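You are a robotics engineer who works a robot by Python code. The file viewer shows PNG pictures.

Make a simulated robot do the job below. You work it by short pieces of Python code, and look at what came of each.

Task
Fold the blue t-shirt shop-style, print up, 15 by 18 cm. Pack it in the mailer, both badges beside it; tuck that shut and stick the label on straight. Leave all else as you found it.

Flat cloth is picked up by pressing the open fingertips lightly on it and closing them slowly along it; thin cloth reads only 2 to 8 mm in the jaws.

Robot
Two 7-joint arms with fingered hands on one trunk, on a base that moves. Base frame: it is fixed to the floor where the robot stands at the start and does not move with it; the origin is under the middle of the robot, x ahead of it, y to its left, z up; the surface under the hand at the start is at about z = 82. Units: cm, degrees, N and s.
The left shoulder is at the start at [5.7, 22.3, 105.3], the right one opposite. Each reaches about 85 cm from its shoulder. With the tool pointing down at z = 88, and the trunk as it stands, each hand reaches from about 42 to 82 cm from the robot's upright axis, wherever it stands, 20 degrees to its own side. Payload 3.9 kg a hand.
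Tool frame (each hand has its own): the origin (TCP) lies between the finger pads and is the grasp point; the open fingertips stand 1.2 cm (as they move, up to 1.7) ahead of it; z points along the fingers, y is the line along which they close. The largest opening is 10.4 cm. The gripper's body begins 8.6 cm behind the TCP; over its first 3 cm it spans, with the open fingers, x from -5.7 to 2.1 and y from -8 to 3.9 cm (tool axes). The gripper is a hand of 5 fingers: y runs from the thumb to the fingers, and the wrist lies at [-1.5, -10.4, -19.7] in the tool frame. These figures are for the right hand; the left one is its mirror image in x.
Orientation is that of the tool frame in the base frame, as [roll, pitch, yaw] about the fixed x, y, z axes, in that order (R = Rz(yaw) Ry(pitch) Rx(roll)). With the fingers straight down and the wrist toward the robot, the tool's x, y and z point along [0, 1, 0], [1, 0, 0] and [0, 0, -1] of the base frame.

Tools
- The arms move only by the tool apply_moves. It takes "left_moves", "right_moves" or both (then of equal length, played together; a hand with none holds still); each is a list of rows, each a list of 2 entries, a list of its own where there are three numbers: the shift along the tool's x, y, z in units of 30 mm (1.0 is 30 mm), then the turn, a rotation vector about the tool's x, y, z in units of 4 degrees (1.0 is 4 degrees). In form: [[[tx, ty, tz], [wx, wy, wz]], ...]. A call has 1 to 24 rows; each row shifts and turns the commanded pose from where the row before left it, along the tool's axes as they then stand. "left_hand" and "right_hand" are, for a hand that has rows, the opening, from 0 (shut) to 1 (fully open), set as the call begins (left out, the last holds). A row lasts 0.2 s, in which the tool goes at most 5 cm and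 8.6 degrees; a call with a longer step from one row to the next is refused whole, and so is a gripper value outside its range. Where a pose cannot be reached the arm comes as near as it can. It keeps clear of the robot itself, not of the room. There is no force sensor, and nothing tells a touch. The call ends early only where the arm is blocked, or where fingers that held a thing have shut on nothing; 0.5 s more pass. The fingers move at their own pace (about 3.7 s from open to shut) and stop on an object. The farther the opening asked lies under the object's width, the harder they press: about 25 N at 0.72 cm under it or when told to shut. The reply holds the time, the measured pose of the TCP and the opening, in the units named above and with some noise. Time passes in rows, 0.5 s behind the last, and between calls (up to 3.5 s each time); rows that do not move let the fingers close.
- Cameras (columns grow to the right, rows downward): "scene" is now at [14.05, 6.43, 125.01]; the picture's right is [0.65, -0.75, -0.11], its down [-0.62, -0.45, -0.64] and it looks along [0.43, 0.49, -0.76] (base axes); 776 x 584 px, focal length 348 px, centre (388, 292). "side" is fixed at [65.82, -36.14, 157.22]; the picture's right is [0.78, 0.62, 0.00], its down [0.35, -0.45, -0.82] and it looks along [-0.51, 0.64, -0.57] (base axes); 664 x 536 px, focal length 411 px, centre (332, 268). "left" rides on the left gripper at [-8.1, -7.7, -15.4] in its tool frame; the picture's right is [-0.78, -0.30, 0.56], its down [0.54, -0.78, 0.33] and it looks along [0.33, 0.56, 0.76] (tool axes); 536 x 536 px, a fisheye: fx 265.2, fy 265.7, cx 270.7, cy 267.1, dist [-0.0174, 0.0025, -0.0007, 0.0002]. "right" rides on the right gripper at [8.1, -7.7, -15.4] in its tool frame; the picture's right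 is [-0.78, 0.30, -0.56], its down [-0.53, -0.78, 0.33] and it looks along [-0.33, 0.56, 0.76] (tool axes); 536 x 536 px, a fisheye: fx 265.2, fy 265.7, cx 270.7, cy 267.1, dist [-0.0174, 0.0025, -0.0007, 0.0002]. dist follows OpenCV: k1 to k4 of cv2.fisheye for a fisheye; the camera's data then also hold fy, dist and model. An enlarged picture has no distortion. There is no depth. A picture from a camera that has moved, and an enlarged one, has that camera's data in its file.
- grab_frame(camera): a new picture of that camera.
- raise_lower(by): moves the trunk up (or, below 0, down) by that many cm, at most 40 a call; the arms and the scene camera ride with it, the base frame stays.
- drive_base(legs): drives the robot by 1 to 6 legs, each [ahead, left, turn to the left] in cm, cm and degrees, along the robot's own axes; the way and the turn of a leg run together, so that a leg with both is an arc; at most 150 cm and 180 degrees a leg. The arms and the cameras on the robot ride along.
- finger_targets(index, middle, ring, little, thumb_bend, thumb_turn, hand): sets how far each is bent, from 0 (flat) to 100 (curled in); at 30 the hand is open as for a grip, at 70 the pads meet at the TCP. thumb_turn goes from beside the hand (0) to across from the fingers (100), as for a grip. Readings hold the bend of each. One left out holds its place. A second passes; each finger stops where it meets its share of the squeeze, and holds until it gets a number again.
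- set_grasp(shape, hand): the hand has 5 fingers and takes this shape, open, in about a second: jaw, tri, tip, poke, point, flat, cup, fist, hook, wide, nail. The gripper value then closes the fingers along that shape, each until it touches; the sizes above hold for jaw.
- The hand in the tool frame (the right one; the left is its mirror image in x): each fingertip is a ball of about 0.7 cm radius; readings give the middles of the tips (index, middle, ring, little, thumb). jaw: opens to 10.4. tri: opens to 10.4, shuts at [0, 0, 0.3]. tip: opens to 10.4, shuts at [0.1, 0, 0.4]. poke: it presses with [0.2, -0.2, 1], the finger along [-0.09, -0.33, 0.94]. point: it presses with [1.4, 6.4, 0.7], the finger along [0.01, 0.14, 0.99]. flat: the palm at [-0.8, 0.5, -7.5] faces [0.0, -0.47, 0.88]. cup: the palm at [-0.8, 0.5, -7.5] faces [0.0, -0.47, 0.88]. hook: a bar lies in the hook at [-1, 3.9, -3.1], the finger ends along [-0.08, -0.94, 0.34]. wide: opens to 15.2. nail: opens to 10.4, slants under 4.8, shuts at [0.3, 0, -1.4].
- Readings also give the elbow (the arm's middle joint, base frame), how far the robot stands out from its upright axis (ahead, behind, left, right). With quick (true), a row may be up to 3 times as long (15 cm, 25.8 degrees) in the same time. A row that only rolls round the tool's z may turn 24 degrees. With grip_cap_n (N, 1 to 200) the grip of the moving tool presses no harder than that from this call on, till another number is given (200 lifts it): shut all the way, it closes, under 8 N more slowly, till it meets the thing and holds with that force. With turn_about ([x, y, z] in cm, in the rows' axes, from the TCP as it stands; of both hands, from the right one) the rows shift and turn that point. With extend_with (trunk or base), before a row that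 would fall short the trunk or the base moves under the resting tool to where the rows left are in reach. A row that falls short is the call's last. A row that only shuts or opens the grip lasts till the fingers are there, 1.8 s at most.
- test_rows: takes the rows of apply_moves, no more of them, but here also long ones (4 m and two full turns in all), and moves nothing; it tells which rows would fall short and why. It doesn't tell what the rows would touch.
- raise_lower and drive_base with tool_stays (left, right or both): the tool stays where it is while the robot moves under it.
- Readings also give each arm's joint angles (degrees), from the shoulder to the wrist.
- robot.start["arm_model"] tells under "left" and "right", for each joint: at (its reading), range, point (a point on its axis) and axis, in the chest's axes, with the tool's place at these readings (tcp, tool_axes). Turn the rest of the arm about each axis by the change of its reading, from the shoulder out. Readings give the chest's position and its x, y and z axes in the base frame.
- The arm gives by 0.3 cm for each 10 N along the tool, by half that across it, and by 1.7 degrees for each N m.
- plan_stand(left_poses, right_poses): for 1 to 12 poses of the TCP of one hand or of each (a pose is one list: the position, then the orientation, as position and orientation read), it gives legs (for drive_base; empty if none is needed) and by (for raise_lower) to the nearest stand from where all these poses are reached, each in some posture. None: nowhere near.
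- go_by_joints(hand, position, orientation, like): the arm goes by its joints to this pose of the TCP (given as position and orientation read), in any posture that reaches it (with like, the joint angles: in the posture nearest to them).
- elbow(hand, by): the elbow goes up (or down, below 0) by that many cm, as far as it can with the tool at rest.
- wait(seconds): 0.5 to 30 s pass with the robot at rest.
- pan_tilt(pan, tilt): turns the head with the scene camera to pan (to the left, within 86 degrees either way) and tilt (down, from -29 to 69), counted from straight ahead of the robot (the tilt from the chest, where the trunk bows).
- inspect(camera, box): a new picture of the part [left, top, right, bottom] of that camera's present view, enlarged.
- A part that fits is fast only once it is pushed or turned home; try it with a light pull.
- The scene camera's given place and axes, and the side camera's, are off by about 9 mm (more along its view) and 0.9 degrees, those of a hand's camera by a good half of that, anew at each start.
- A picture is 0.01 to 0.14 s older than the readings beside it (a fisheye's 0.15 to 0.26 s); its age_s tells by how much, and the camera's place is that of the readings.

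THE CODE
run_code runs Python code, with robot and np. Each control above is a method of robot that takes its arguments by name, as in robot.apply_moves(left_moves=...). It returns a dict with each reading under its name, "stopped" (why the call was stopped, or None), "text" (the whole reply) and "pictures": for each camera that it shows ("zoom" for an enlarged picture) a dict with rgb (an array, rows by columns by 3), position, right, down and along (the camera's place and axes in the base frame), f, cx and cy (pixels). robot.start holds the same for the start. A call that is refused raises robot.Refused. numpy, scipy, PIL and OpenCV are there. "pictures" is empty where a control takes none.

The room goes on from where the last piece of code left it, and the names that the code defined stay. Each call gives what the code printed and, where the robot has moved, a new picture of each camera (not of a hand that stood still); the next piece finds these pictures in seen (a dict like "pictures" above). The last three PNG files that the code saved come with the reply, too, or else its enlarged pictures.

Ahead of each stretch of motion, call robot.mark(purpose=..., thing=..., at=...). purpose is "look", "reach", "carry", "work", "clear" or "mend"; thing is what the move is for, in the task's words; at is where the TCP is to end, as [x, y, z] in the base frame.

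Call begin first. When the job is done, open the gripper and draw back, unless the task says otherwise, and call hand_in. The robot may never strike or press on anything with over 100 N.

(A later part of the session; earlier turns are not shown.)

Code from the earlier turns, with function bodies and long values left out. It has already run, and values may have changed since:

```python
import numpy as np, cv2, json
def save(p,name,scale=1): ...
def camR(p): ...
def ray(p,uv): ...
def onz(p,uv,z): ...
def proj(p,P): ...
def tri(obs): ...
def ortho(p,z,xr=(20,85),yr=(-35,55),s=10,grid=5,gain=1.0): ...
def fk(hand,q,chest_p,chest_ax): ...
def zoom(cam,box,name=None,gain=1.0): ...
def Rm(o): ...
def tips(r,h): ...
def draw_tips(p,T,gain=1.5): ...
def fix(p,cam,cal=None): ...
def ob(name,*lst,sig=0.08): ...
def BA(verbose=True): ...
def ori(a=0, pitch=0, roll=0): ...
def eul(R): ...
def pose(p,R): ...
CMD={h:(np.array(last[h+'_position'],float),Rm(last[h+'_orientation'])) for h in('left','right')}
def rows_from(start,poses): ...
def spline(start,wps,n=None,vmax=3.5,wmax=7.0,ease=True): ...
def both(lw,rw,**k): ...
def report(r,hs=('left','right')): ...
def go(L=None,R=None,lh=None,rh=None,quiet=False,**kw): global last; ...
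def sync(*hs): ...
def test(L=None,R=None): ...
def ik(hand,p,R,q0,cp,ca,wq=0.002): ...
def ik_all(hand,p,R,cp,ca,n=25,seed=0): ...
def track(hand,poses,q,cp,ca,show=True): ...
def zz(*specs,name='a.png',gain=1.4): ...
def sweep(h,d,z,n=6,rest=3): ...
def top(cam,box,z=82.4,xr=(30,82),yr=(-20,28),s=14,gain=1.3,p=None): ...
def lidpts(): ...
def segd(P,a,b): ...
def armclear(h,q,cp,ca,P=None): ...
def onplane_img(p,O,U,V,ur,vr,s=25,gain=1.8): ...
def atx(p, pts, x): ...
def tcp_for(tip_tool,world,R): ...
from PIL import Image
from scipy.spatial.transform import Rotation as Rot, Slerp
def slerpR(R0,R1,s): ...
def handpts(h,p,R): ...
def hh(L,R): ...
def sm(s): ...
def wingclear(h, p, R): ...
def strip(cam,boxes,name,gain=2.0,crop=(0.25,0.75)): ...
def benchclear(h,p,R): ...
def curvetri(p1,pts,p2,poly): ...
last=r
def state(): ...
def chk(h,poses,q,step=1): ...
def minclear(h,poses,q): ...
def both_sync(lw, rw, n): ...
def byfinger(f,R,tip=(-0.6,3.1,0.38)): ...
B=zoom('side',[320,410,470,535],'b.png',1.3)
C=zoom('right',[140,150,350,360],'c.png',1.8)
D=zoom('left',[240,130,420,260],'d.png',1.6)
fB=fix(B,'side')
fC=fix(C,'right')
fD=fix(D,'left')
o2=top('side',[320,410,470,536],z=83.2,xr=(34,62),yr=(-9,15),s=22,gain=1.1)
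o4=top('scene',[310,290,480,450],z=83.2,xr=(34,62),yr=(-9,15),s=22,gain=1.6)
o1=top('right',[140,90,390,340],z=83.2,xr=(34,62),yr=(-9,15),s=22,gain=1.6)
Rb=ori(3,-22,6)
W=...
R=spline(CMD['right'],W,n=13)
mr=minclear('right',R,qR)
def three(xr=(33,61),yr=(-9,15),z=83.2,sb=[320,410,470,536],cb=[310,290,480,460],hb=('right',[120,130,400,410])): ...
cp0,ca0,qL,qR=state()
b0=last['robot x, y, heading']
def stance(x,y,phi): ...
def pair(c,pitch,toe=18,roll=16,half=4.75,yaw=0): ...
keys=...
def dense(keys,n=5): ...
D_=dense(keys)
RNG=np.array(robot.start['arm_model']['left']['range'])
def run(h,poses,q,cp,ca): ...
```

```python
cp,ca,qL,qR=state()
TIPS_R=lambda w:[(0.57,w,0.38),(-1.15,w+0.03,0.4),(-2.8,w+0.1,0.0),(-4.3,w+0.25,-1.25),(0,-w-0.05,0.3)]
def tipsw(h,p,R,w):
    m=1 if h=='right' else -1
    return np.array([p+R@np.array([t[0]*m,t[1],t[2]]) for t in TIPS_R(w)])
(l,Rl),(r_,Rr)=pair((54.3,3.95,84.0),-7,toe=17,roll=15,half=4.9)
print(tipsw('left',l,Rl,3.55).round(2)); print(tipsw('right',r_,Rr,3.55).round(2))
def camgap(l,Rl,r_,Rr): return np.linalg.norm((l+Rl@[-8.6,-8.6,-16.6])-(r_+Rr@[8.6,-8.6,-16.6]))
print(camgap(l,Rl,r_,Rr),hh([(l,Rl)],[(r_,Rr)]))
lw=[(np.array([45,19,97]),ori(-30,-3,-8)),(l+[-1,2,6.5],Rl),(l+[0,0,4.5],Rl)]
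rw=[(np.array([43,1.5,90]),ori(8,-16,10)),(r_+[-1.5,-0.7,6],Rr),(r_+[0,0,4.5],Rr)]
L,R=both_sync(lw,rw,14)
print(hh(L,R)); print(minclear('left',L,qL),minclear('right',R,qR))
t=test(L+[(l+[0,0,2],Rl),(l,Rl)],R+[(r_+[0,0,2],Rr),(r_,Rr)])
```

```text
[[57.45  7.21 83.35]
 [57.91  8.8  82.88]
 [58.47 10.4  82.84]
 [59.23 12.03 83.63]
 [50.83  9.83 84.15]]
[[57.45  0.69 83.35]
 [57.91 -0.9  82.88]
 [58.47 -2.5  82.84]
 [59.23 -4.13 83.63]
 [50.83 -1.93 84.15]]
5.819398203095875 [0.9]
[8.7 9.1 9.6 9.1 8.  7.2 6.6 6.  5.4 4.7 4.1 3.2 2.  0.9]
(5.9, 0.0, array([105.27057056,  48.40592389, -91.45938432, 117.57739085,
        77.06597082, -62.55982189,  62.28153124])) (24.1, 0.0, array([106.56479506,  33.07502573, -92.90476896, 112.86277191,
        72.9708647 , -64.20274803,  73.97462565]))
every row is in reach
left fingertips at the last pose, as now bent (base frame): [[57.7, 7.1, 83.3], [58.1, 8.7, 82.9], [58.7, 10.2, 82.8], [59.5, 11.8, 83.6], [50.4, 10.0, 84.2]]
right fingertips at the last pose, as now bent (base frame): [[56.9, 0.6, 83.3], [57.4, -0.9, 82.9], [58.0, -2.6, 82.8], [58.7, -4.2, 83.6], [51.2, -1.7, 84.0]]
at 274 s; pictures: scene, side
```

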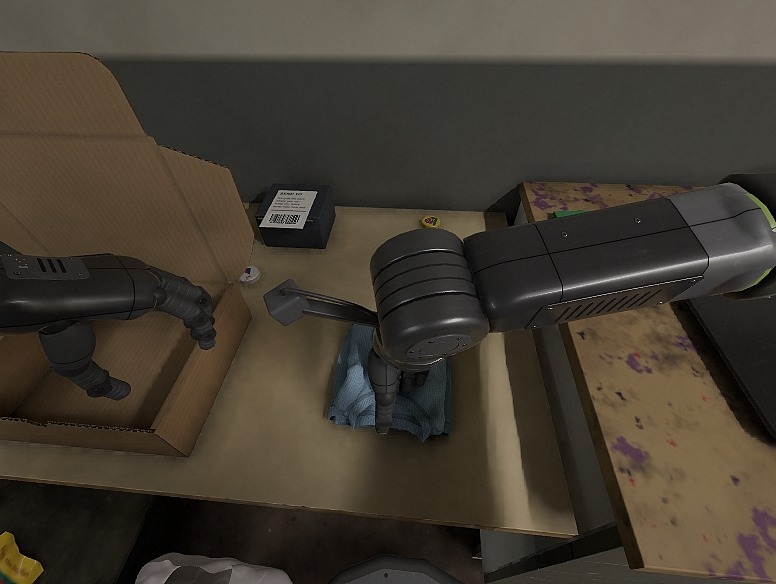

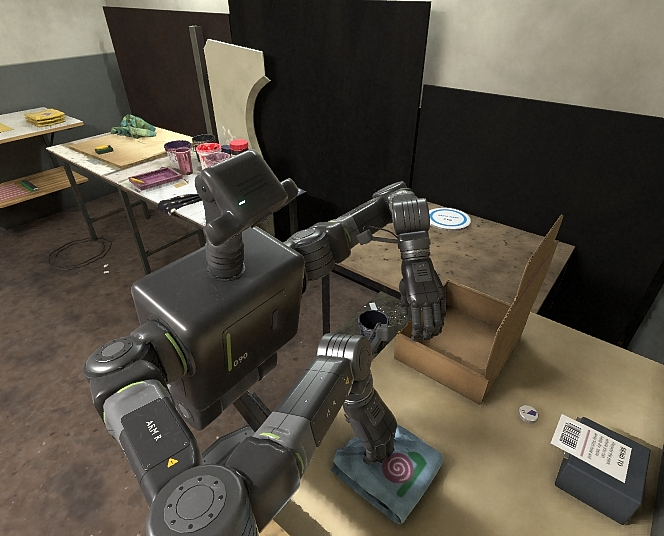

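```python
(l,Rl),(r_,Rr)=pair((54.4,2.9,83.95),-6,toe=22,roll=15,half=4.55)
print(tipsw('left',l,Rl,3.55).round(2)); print(tipsw('right',r_,Rr,3.55).round(2))
print(camgap(l,Rl,r_,Rr),hh([(l,Rl)],[(r_,Rr)]))
lw=[(np.array([44,17.5,97]),ori(-32,-3,-8)),(l+[-1.5,2,7],Rl),(l+[0,0,4.5],Rl)]
rw=[(np.array([43,1.5,90]),ori(10,-16,10)),(r_+[-1.5,-0.7,6],Rr),(r_+[0,0,4.5],Rr)]
L,R=both_sync(lw,rw,14)
print(hh(L,R)); q=chk('left',L,qL,2)
```

```text
[[57.41  5.53 83.36]
 [58.01  7.08 82.9 ]
 [58.71  8.63 82.85]
 [59.59 10.18 83.65]
 [51.02  8.73 84.04]]
[[57.41  0.27 83.36]
 [58.01 -1.28 82.9 ]
 [58.71 -2.83 82.85]
 [59.59 -4.38 83.65]
 [51.02 -2.93 84.04]]
6.640840528949519 [1.6]
[8.4 8.4 8.7 8.5 7.4 6.6 6.1 5.8 5.4 5.  4.6 3.6 2.5 1.6]
   [39.6 23.1 97.5] e 0.0 q [119  86 -79 141 104 -73  20] arm 17.0 wing 10.7 bench 41.1
   [41.5 20.5 97.3] e 0.0 q [118  79 -80 138 101 -72  29] arm 14.9 wing 8.6 bench 38.8
   [44.  17.5 97. ] e 0.0 q [117  71 -82 134  98 -71  38] arm 12.1 wing 6.2 bench 36.2
   [47.  14.7 95.8] e 0.0 q [114  63 -85 130  93 -69  45] arm 9.3 wing 4.5 bench 33.5
   [50.1 12.1 93.7] e 0.0 q [111  57 -87 125  87 -66  50] arm 7.6 wing 3.1 bench 30.6
   [52.6  9.8 91.3] e 0.0 q [108  52 -89 120  83 -63  55] arm 7.3 wing 3.3 bench 28.2
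   [54.   8.1 89.3] e 0.0 q [106  48 -91 117  80 -61  57] arm 7.6 wing 3.6 bench 26.1
   [54.4  7.4 88.4] e 0.0 q [105  47 -91 116  78 -60  57] arm 7.8 wing 3.5 bench 25.4
at 274 s; pictures: none, as the robot has not moved
```

```python
lw=[(np.array([44,17.5,97]),ori(-32,-3,-8)),(l+[-1.5,2,7.5],Rl),(l+[0,0,3.5],Rl),(l,Rl)]
rw=[(np.array([43,1.5,90]),ori(10,-16,10)),(r_+[-1.5,-0.7,6.5],Rr),(r_+[0,0,3.5],Rr),(r_,Rr)]
L,R=both_sync(lw,rw,18)
assert hh(L,R).min()>1.2 and min(wingclear('left',*x) for x in L)>2.5
robot.mark(purpose='reach',thing='blue t-shirt (folded; both corners of the fold edge)',at=r_.round(1).tolist())
r=go(L,R,lh=0.55,rh=0.55)
zz(('side',[340,420,470,535]),('scene',[320,280,490,440]),name='a.png',gain=1.5)
zz(('left',[170,220,370,420]),('right',[170,220,370,420]),name='b.png',gain=1.7)
```

```text
t 279.0 stopped: None
  left [54.44  7.47 84.  ] err [0.04 0.02 0.05] [ 0.2 -0.2 -0.2] open 5.67 bend [48.0, 48.0, 48.0, 48.0, 49.0, 100.0] elbow [36.7, 44.3, 106.2] q [101.8, 46.5, -95.9, 116.6, 72.1, -55.8, 59.5]
     tips [[57.46, 5.5, 83.36], [58.08, 6.94, 82.95], [58.67, 8.56, 82.97], [59.58, 10.06, 83.7], [51.11, 8.73, 84.06]]
  right [54.37 -1.64 83.92] err [-0.03  0.01 -0.03] [-0.4 -0.2 -0. ] open 5.7 bend [48.0, 48.0, 48.0, 48.0, 48.0, 100.0] elbow [40.6, -39.9, 105.5] q [100.0, 35.2, -93.7, 113.5, 67.2, -59.8, 68.5]
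     tips [[57.33, 0.36, 83.31], [58.04, -1.25, 82.85], [58.7, -2.73, 82.85], [59.5, -4.31, 83.65], [50.92, -2.92, 83.98]]
at 279 s; pictures: scene, right, left, side, a.png, b.png
```

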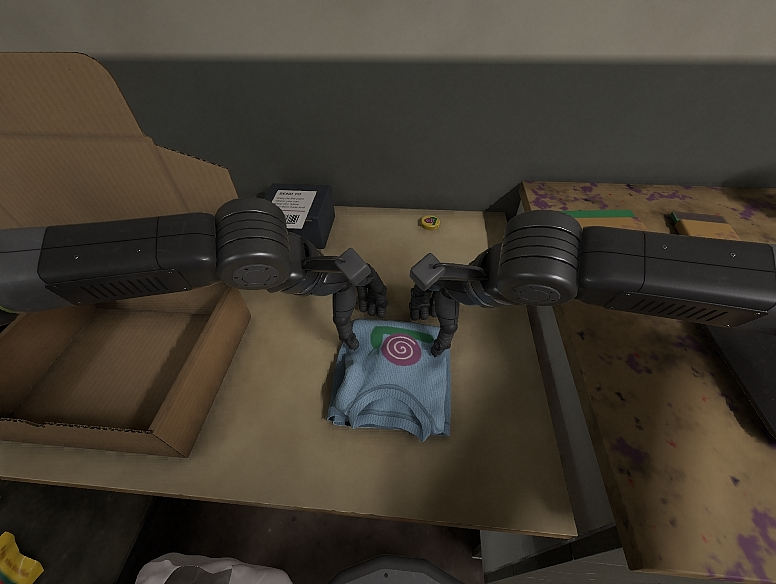

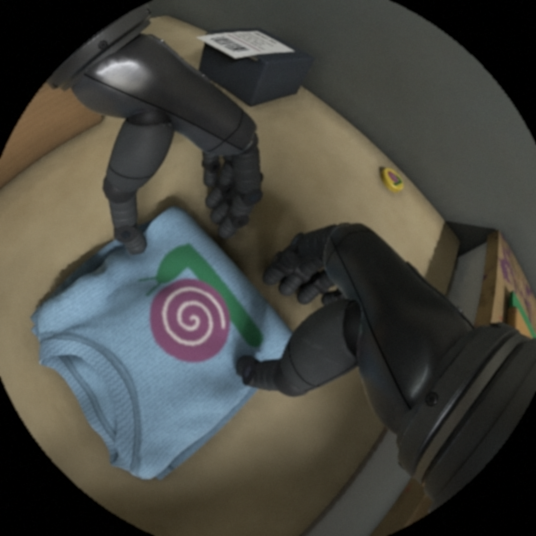

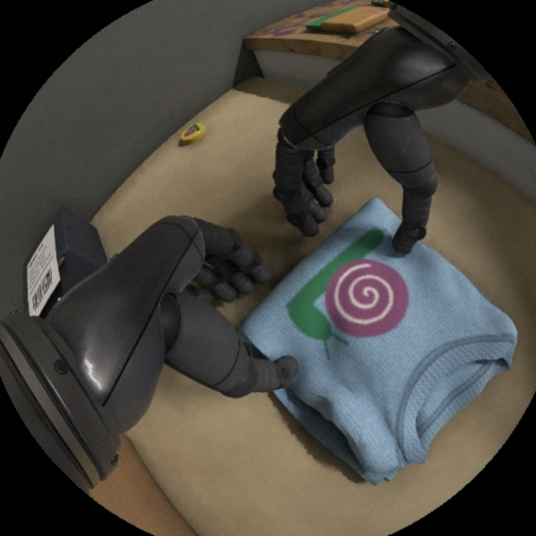

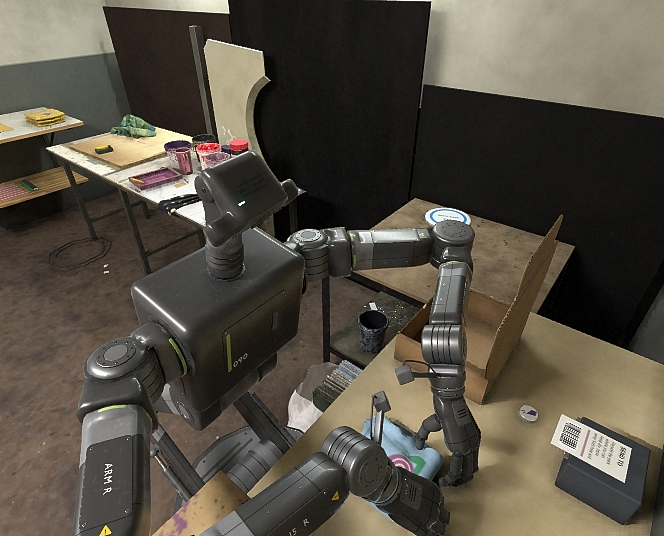

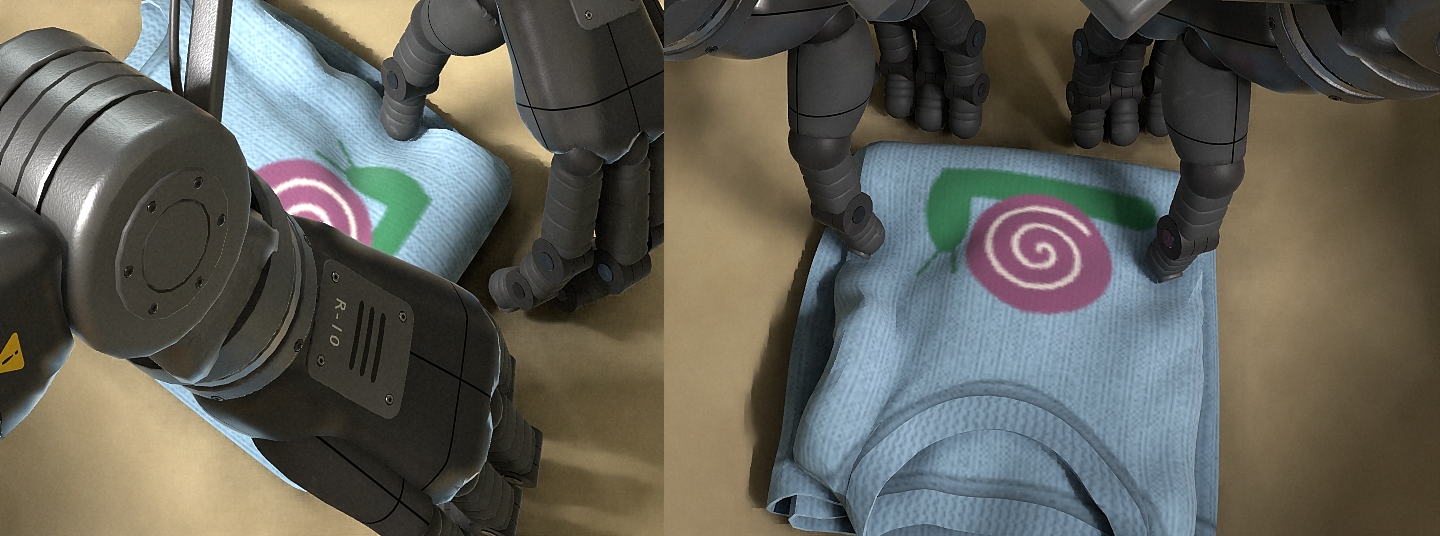

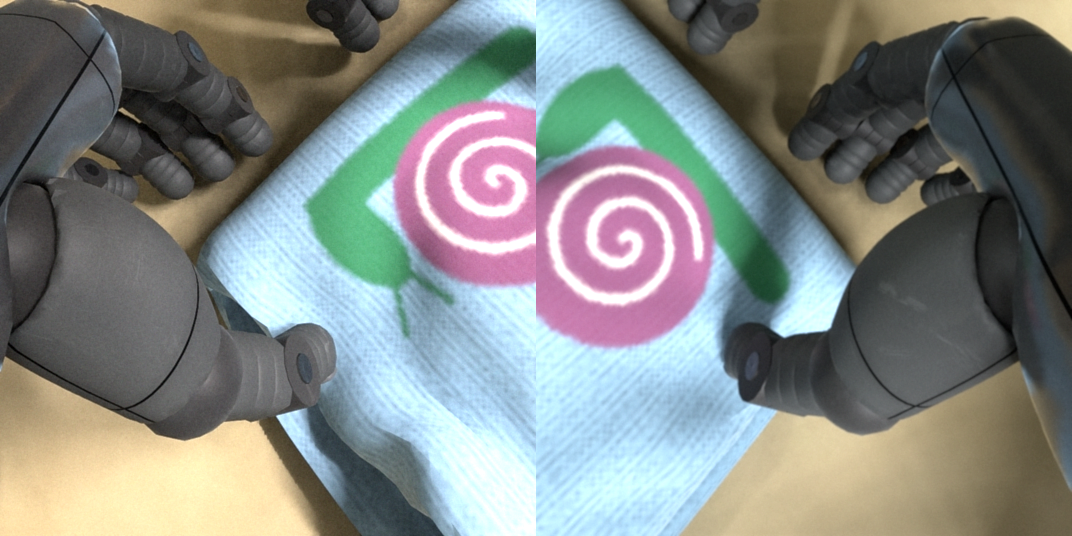

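```python
(l1,Rl1),(r1,Rr1)=pair((54.4,2.9,83.72),-2.5,toe=22,roll=15,half=4.55)
print(tipsw('left',l1,Rl1,3.55).round(2))
L,R=both_sync([(l1,Rl1)],[(r1,Rr1)],2)
robot.mark(purpose='reach',thing='blue t-shirt (pinch the fold edge)',at=r1.round(1).tolist())
r=go(L,R)
def flat(v): v=np.array(v); v[2]=0; return v/np.linalg.norm(v)
l2=l1-2.5*flat(Rl1[:,1])+[0,-0.25,0.15]; r2=r1-2.5*flat(Rr1[:,1])+[0,0.25,0.15]
L=spline(CMD['left'],[(l2,Rl1)],n=10,ease=False)+[(l2,Rl1)]*3
R=spline(CMD['right'],[(r2,Rr1)],n=10,ease=False)+[(r2,Rr1)]*3
r=go(L,R,lh=0.0,rh=0.0)
L,R=both_sync([(l2+[-0.7,0,4.5],Rl1)],[(r2+[-0.7,0,4.5],Rr1)],5)
robot.mark(purpose='carry',thing='blue t-shirt (into the mailer)',at=[51.3,33.3,85.8])
r=go(L,R)
zz(('side',[340,420,470,535]),('scene',[320,280,490,440]),name='a.png',gain=1.5)
zz(('left',[170,220,420,470]),('right',[120,220,370,470]),name='b.png',gain=1.7)
```

```text
[[57.44  5.52 83.35]
 [58.07  7.06 82.88]
 [58.76  8.6  82.84]
 [59.6  10.18 83.65]
 [51.02  8.73 83.59]]
t 279.8 stopped: None
  left [54.38  7.44 83.81] err [-0.02 -0.01  0.09] [-0.  -0.1 -0.2] open 5.67 bend [48.0, 48.0, 48.0, 48.0, 49.0, 100.0] elbow [36.1, 45.0, 105.5] q [100.6, 48.1, -95.8, 119.1, 66.9, -53.6, 62.0]
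     tips [[57.43, 5.45, 83.39], [58.07, 6.88, 82.98], [58.66, 8.5, 82.98], [59.54, 10.01, 83.72], [51.05, 8.7, 83.65]]
  right [54.33 -1.64 83.74] err [-0.07  0.01  0.02] [-0.3  0.1 -0.2] open 5.67 bend [48.0, 48.0, 48.0, 48.0, 49.0, 100.0] elbow [40.3, -40.5, 105.4] q [100.0, 36.4, -94.9, 115.9, 62.4, -57.8, 71.5]
     tips [[57.32, 0.36, 83.32], [58.05, -1.23, 82.87], [58.67, -2.73, 82.85], [59.46, -4.32, 83.67], [50.88, -2.91, 83.6]]
t 283.0 stopped: None
  left [52.1   8.11 84.  ] err [ 0.02 -0.03  0.13] [-0.1 -0.  -0.1] open 0.0 bend [67.0, 70.0, 71.0, 72.0, 67.0, 100.0] elbow [34.9, 46.1, 105.5] q [100.4, 51.0, -95.4, 124.2, 65.4, -54.8, 64.3]
     tips [[52.39, 7.22, 83.69], [53.0, 8.9, 83.16], [53.03, 10.56, 83.21], [53.99, 12.19, 84.13], [50.94, 8.54, 83.8]]
  right [52.07 -2.3  83.92] err [-0.01  0.04  0.05] [-0.2  0.2 -0.1] open 0.0 bend [67.0, 70.0, 72.0, 72.0, 68.0, 100.0] elbow [39.5, -41.6, 105.3] q [99.7, 38.7, -94.5, 121.1, 60.8, -59.4, 74.3]
     tips [[52.54, -1.51, 83.5], [52.93, -3.07, 83.12], [53.07, -4.81, 83.1], [53.93, -6.45, 83.91], [50.76, -2.71, 83.6]]
t 284.6 stopped: None
  left [51.36  8.15 88.42] err [-0.02  0.01  0.05] [-0.1 -0.  -0.1] open 0.0 bend [66.0, 70.0, 72.0, 72.0, 68.0, 100.0] elbow [34.5, 46.4, 107.8] q [106.0, 51.6, -92.9, 125.7, 72.6, -58.5, 63.5]
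     tips [[51.7, 7.1, 88.09], [52.12, 9.05, 87.53], [52.29, 10.6, 87.63], [53.25, 12.23, 88.55], [50.2, 8.41, 88.2]]
  right [51.38 -2.37 88.27] err [-0.   -0.03 -0.1 ] [-0.2  0.1 -0.2] open 0.0 bend [66.0, 70.0, 72.0, 72.0, 68.0, 100.0] elbow [39.3, -41.8, 107.5] q [104.1, 39.1, -90.9, 122.6, 67.5, -63.1, 73.3]
     tips [[51.59, -1.52, 87.91], [52.21, -3.34, 87.46], [52.39, -4.86, 87.57], [53.24, -6.52, 88.27], [50.07, -2.78, 87.95]]
at 285 s; pictures: scene, right, left, side, a.png, b.png
```

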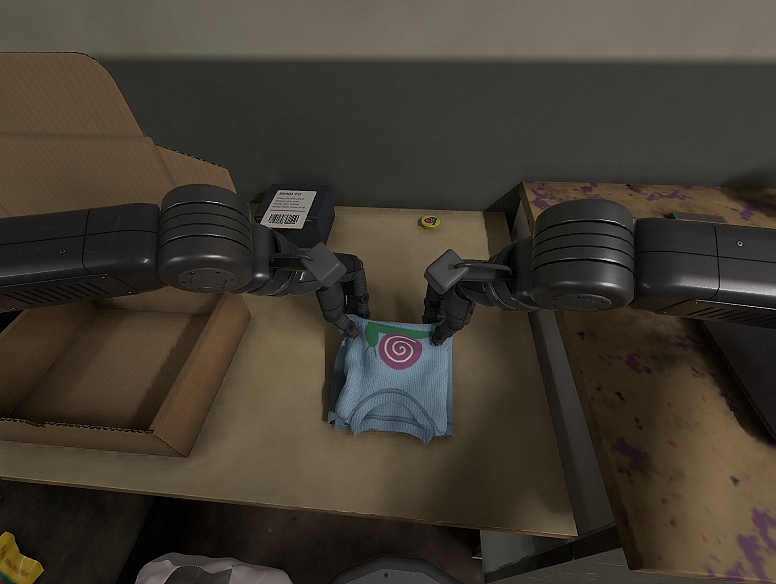

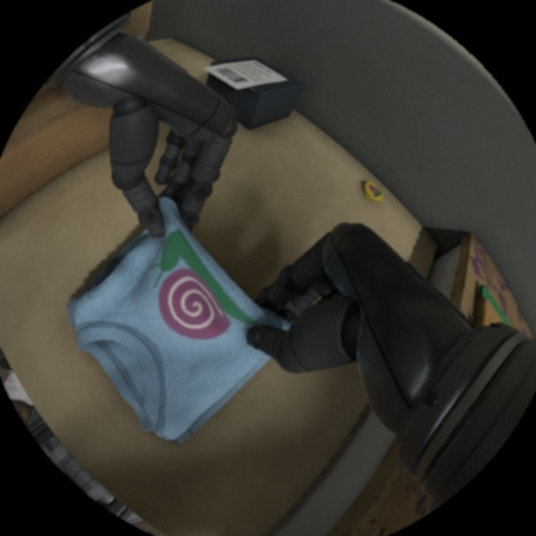

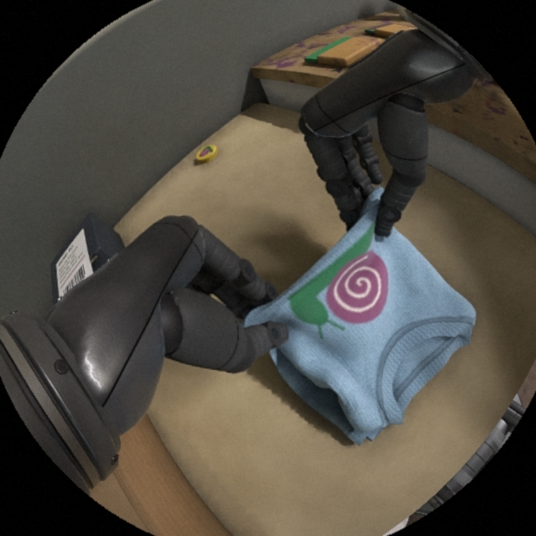

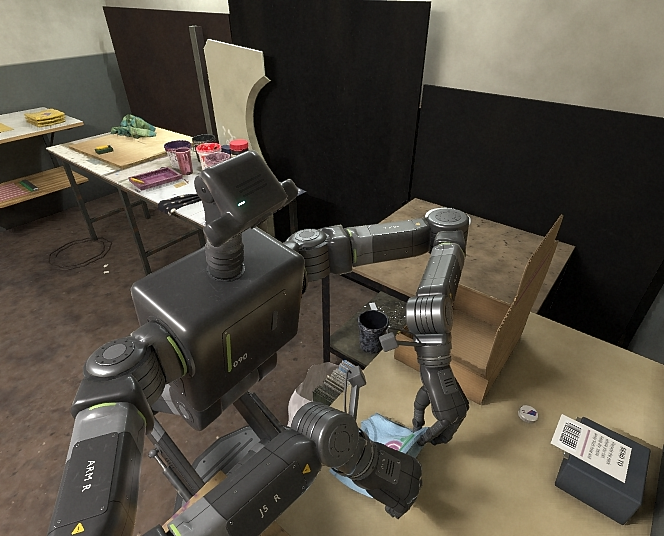

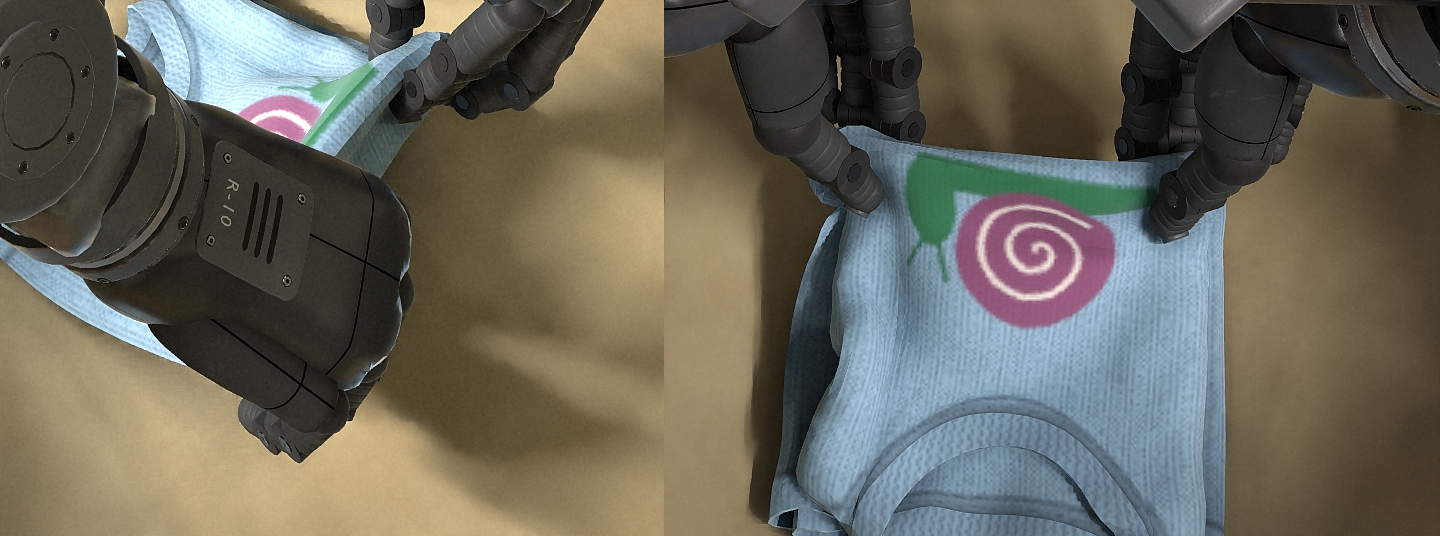

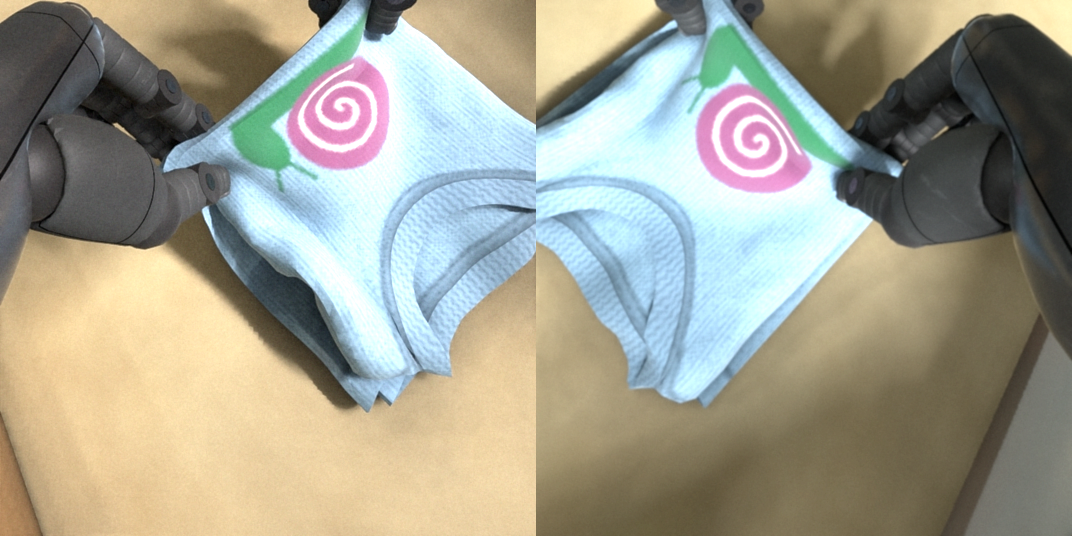

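```python
cp,ca,qL,qR=state()
def pw(keys,half=5.25):
    P=[pair(c,p,toe=t,roll=ro,half=half,yaw=yw) for c,p,t,ro,yw in keys]
    return [x[0] for x in P],[x[1] for x in P]
lw,rw=pw([((48.5,2.9,93),-2,22,15,0),((45.5,3.5,99.5),0,22,14,0)])
L,R=both_sync(lw,rw,9)
print(minclear('left',L,qL),minclear('right',R,qR),camgap(*L[-1],*R[-1]))
r=go(L,R)
zz(('side',[310,370,470,535]),('scene',[280,230,520,440]),name='a.png',gain=1.5)
zz(('left',[170,220,420,470]),('right',[120,220,370,470]),name='b.png',gain=1.7)
```

```text
(9.9, 0.0, array([120.27757086,  55.39364662, -83.09448507, 133.58683144,
        89.03259599, -69.26320543,  66.55589638])) (27.9, 0.0, array([118.04808874,  37.88440885, -80.96731824, 129.28098301,
        82.18750212, -73.41446776,  79.64236533])) 8.9163435760696
t 287.0 stopped: None
  left [45.51  8.8  99.5 ] err [0.01 0.05 0.  ] [-0.1  0.2  0.1] open 0.0 bend [66.0, 70.0, 72.0, 72.0, 68.0, 100.0] elbow [31.7, 47.6, 113.0] q [120.7, 54.9, -83.4, 133.3, 89.2, -69.3, 67.0]
     tips [[45.86, 7.75, 99.19], [46.38, 9.64, 98.59], [46.47, 11.26, 98.75], [47.38, 12.89, 99.71], [44.36, 9.05, 99.23]]
  right [45.54 -1.68 99.43] err [ 0.04  0.07 -0.07] [-0.3  0.1 -0.1] open 0.0 bend [66.0, 70.0, 72.0, 72.0, 68.0, 100.0] elbow [38.0, -41.4, 114.6] q [118.9, 38.2, -81.8, 129.3, 82.6, -72.9, 79.5]
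     tips [[45.77, -0.83, 99.08], [46.41, -2.65, 98.66], [46.58, -4.17, 98.78], [47.4, -5.83, 99.52], [44.25, -2.1, 99.05]]
at 288 s; pictures: scene, right, left, side, a.png, b.png
```

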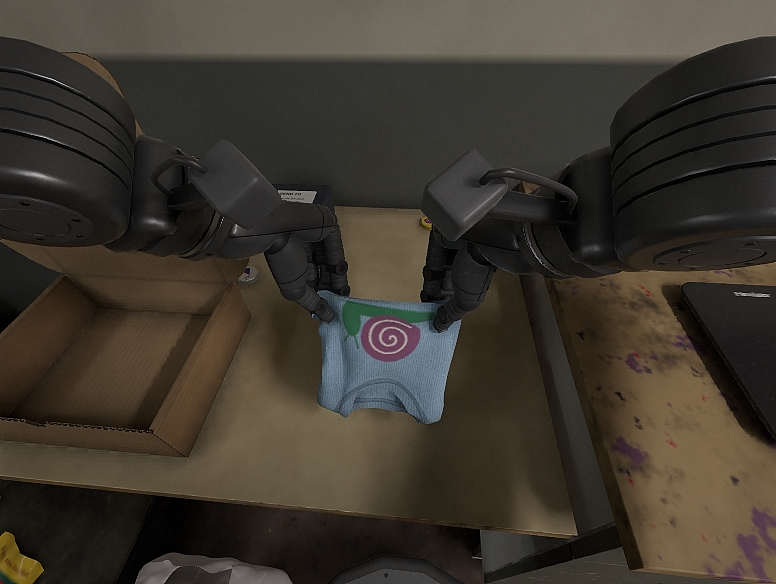

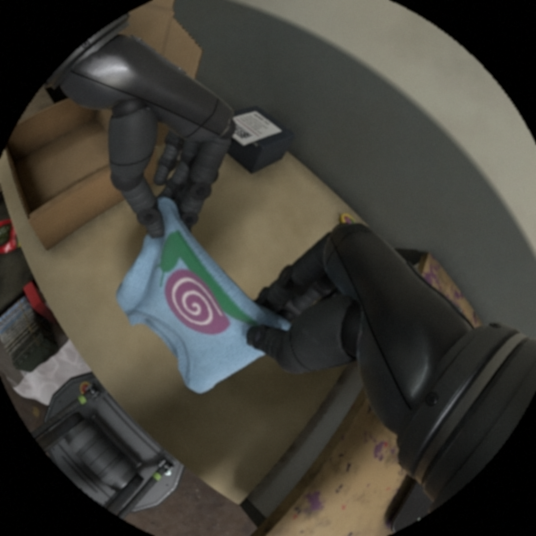

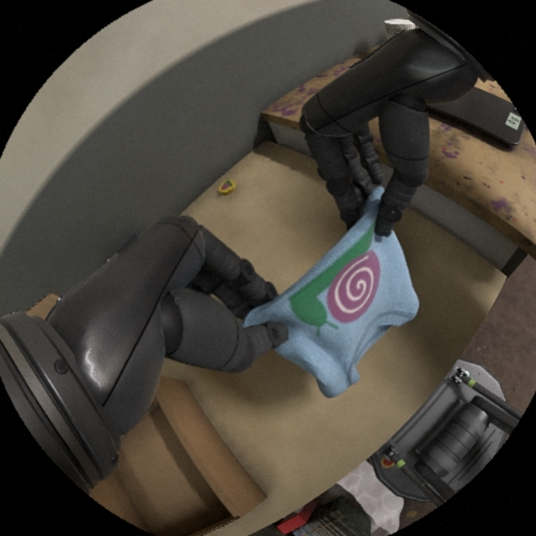

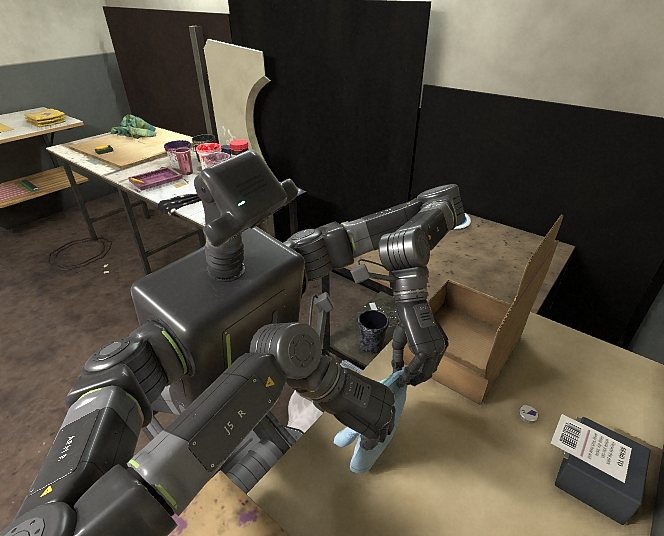

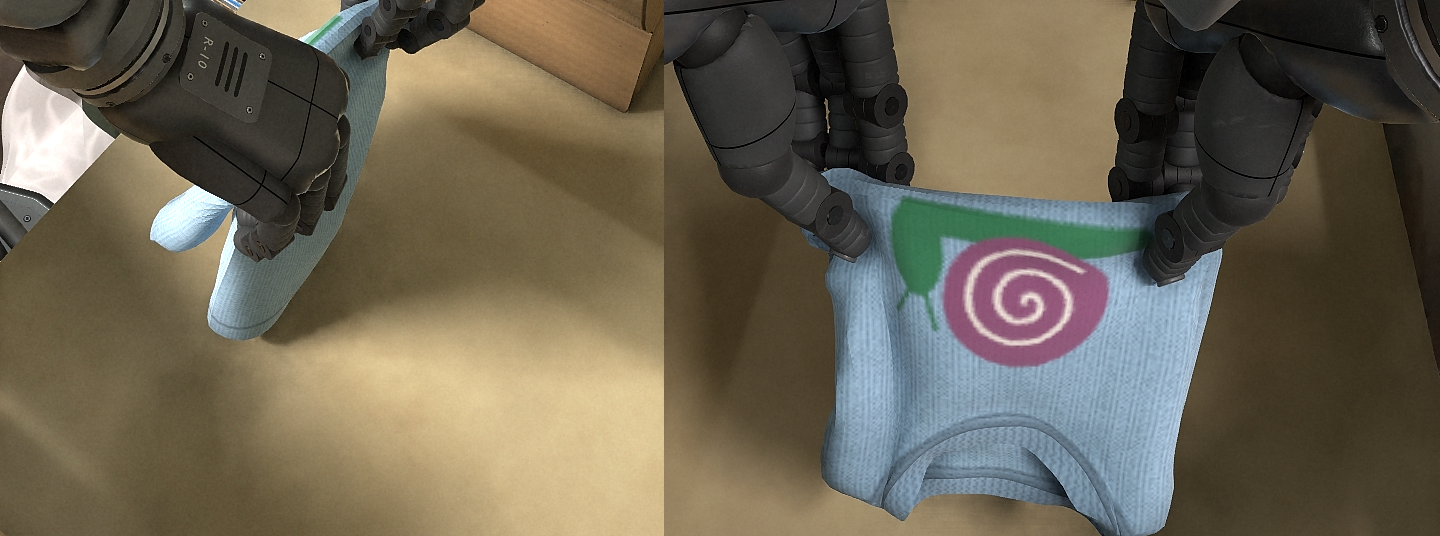

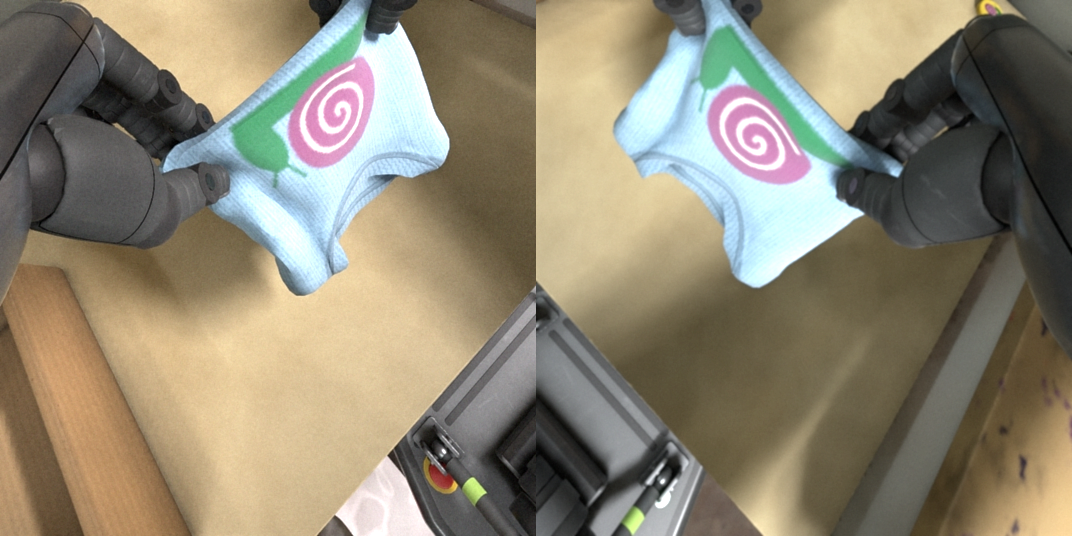

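```python
A=zoom('scene',[300,280,480,440],'a.png',1.5); B=zoom('side',[320,400,420,490],'b.png',1.3); C=zoom('right',[100,250,260,410],'c.png',1.5); D=zoom('left',[270,250,430,410],'d.png',1.5)
save(A,'a.png')
```

```text
at 288 s; pictures: c.png, d.png, a.png
```

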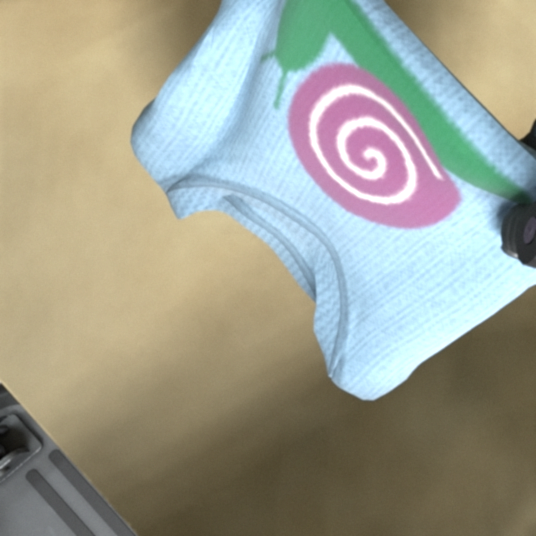

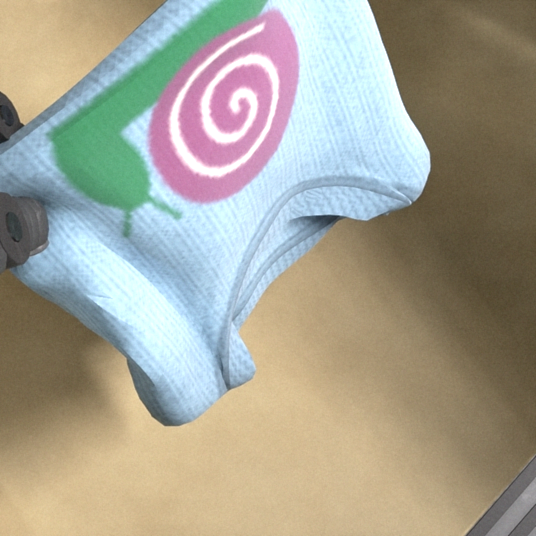

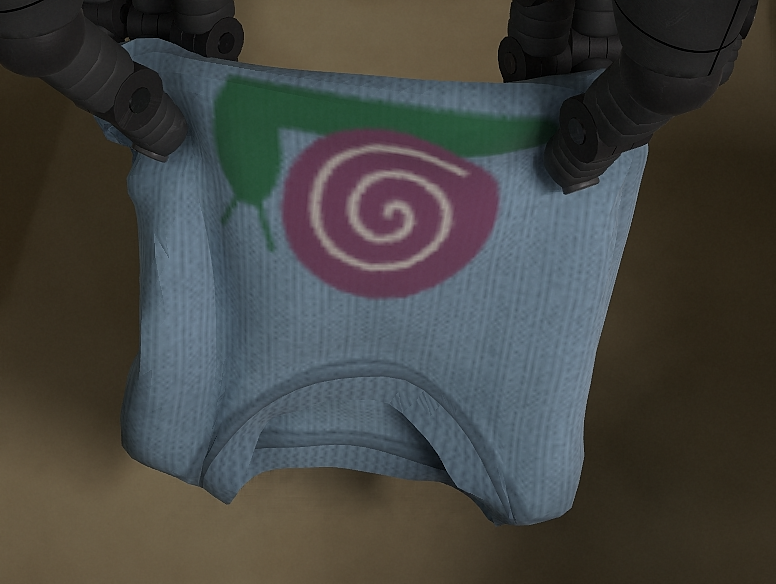

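```python
fA=fix(A,'scene'); fB=fix(B,'side'); fC=fix(C,'right'); fD=fix(D,'left')
print('L tip',tri([(fA,(232,503)),(fC,(177,218)),(fD,(254,377))]))
print('R tip base',tri([(fA,(503,522)),(fC,(331,377)),(fD,(412,201))]))
print('L corner',tri([(fA,(123,455)),(fD,(170,425))]))
sd=fix(robot.grab_frame(camera='side')['pictures']['side'],'side')
for z in [85,86,87,88]: print(z,onz(sd,(355,473),z).round(1),onz(sd,(368,468),z).round(1),onz(sd,(334,443),z).round(1))
cp,ca,qL,qR=state()
lw,rw=pw([((44.5,5.5,104),3,23,11,-3),((44.5,8.5,107),6,25,7,-8)])
L,R=both_sync(lw,rw,7)
print(minclear('left',L,qL),minclear('right',R,qR),camgap(*L[-1],*R[-1]),hh(L,R))
# where the hands ride to with the turn
b=last['robot x, y, heading']
Rz=Rot.from_euler('z',18,degrees=True).as_matrix()
for h,P in (('left',L[-1]),('right',R[-1])):
    p=Rz@(P[0]-[b[0],b[1],0])+[b[0]-1,b[1],0]; print(h,p.round(1),wingclear(h,p,Rz@P[1]))
```

```text
L tip (array([38.79,  7.32, 88.04]), array([0.08, 0.1 , 0.09]))
R tip base (array([38.85, -1.11, 88.26]), array([0.24, 0.02, 0.23]))
L corner (array([39.61, 10.6 , 88.92]), array([0.1, 0.1]))
85 [44.6 -3.5 85. ] [45.9 -1.3 85. ] [38.1 -1.3 85. ]
86 [44.9 -4.  86. ] [46.2 -1.8 86. ] [38.5 -1.8 86. ]
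87 [45.2 -4.4 87. ] [46.4 -2.3 87. ] [38.9 -2.3 87. ]
88 [45.5 -4.9 88. ] [46.7 -2.8 88. ] [39.2 -2.7 88. ]
(13.7, 0.0, array([126.19064767,  62.78942323, -75.47164396, 127.97490165,
       102.59209527, -73.32218967,  41.68100064])) (26.3, 0.0, array([132.63112927,  22.76687662, -78.95018075, 122.10643449,
        86.00157449, -83.78069812,  89.7077737 ])) 7.472189584128075 [3.7 3.5 3.3 3.1 2.8 2.6 2.4]
left [ 38.   24.8 107. ] 13.0
right [ 39.8  14.5 107. ] 12.5
at 288 s; pictures: none, as the robot has not moved
```

```python
robot.mark(purpose='carry',thing='blue t-shirt (into the mailer)',at=[51.3,32.7,85.8])
r=go(L,R,quiet=True)
r=robot.drive_base(legs=[[-1,0,18]]); last=r
print(r['stopped'],r['robot x, y, heading'],r['left_position'],r['right_position'],r['left_orientation'],r['right_orientation'],r['left_joint angles'],r['right_joint angles'])
sync('left','right')
```

```text
None [6.25, -0.59, 17.8] [38.07, 24.81, 106.98] [39.88, 14.5, 106.91] [173.8, 7.1, 74.1] [174.0, -7.1, 125.6] [126.9, 62.4, -75.7, 127.8, 102.9, -73.2, 41.8] [133.0, 23.2, -78.9, 122.4, 86.2, -83.6, 89.9]
at 292 s; pictures: scene, right, left, side
```

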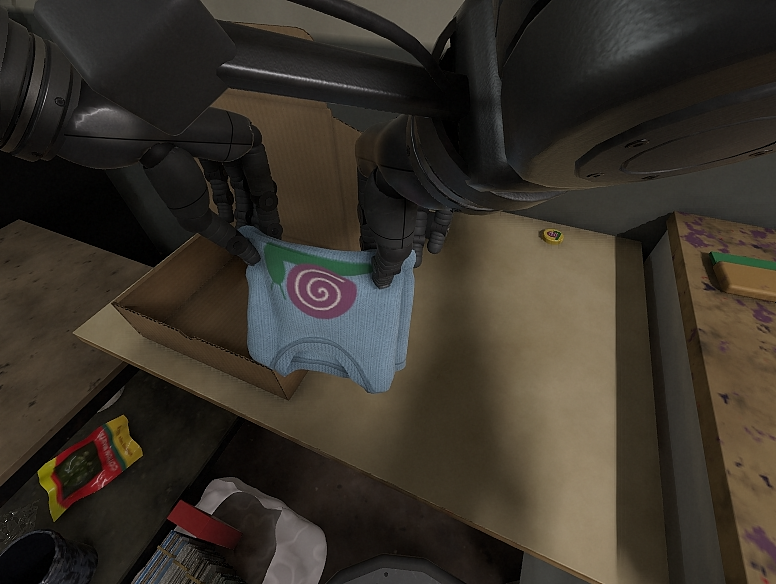

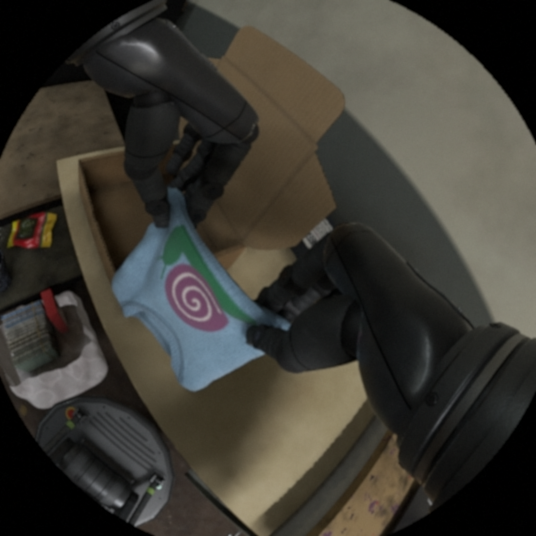

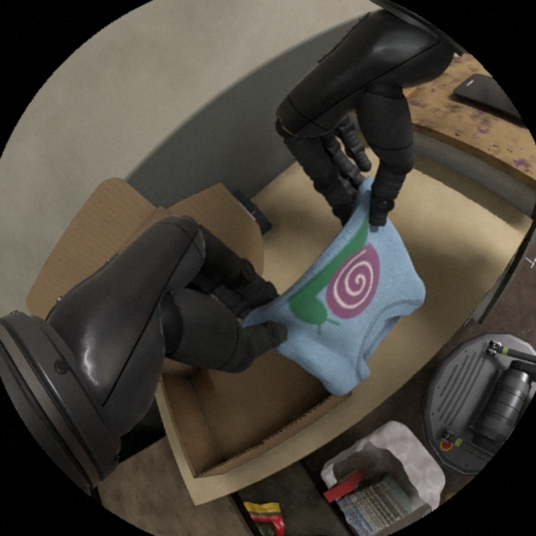

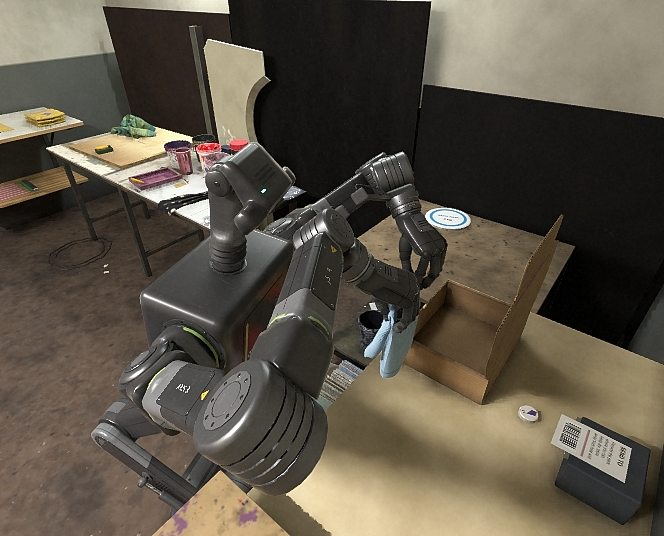

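```python
cp,ca,qL,qR=state()
def pw2(keys,half=5.25):
    lw=[];rw=[]
    for c,p,yw in keys:
        Rz=Rot.from_euler('z',yw,degrees=True).as_matrix(); c=np.array(c,float)
        lw.append((c+Rz@[0,half,0],ori(yw-23,p,-13))); rw.append((c+Rz@[0,-half,0],ori(yw+30,p,1)))
    return lw,rw
lw,rw=pw2([((40,30,107),4,4),((40.3,37.3,105),3,0),((40.3,37.9,100),2,0),((40.3,37.9,96.3),2,0)])
L,R=both_sync(lw,rw,16)
print([round(camgap(*a,*b),1) for a,b in zip(L,R)])
ml=minclear('left',L,qL); mr=minclear('right',R,qR); print(ml,mr)
t=test(L,R)
sv=dict(CMD); CMD['left']=L[-1]; CMD['right']=R[-1]
lw2,rw2=pw2([((44.5,37.9,94.3),3,0),((48.5,37.9,91),5,0),((51,37.9,86.5),7,0)])
L2,R2=both_sync(lw2,rw2,12); CMD.update(sv)
print(minclear('left',L2,ml[2]),minclear('right',R2,mr[2]))
for h,P in (('left',L2[-1]),('right',R2[-1])):
    m=1 if h=='right' else -1
    print(h,[(P[0]+P[1]@np.array([t[0]*m,t[1],t[2]])).round(1) for t in [(-5.1,0.3,-1.2),(-5.2,3.9,-5),(-5.7,3.9,-8.6),(2.1,3.9,-8.6),(-5.7,-8,-8.6),(0,-3.8,-4)]])
```

```text
[np.float64(7.5), np.float64(7.6), np.float64(7.6), np.float64(7.7), np.float64(7.8), np.float64(7.9), np.float64(8.0), np.float64(8.0), np.float64(7.9), np.float64(7.8), np.float64(7.7), np.float64(7.7), np.float64(7.6), np.float64(7.6), np.float64(7.6), np.float64(7.6)]
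(16.6, 0.0, array([107.18353925,  77.77347909, -81.60195357, 103.21603641,
       116.27805085, -69.70828257, -11.59429597])) (17.0, 0.0, array([125.84376986, -12.80793196, -94.41946354,  86.93454401,
        76.97412179, -79.60650829,  91.76747372]))
every row is in reach
left fingertips at the last pose, as now bent (base frame): [[40.5, 42.0, 96.1], [41.2, 43.9, 95.5], [41.3, 45.5, 95.6], [42.2, 47.1, 96.7], [39.2, 43.4, 96.0]]
right fingertips at the last pose, as now bent (base frame): [[40.5, 33.5, 95.9], [41.4, 31.7, 95.7], [41.6, 30.2, 96.3], [42.5, 29.0, 97.5], [39.1, 32.1, 95.9]]
(6.5, 0.0, array([ 94.33487686,  63.67290311, -85.1166287 ,  87.41844601,
       116.16552797, -52.72002573, -23.47794701])) (6.9, 0.0, array([ 114.45241284,   -8.39214285, -107.41623769,   82.62673271,
         61.40774845,  -66.27757855,   91.31814014]))
left [array([53.3, 47.9, 86.6]), array([56.6, 47.5, 90.6]), array([56.7, 48.9, 94. ]), array([53.5, 42. , 95.8]), array([45.8, 53.5, 92.6]), array([47.4, 45.6, 89.9])]
right [array([53.7, 28.3, 87.6]), array([56.5, 29.7, 91.8]), array([56.4, 29. , 95.4]), array([52.5, 35.7, 95.5]), array([46.2, 23.1, 94. ]), array([47.3, 30.5, 90. ])]
at 296 s; pictures: scene, side
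```

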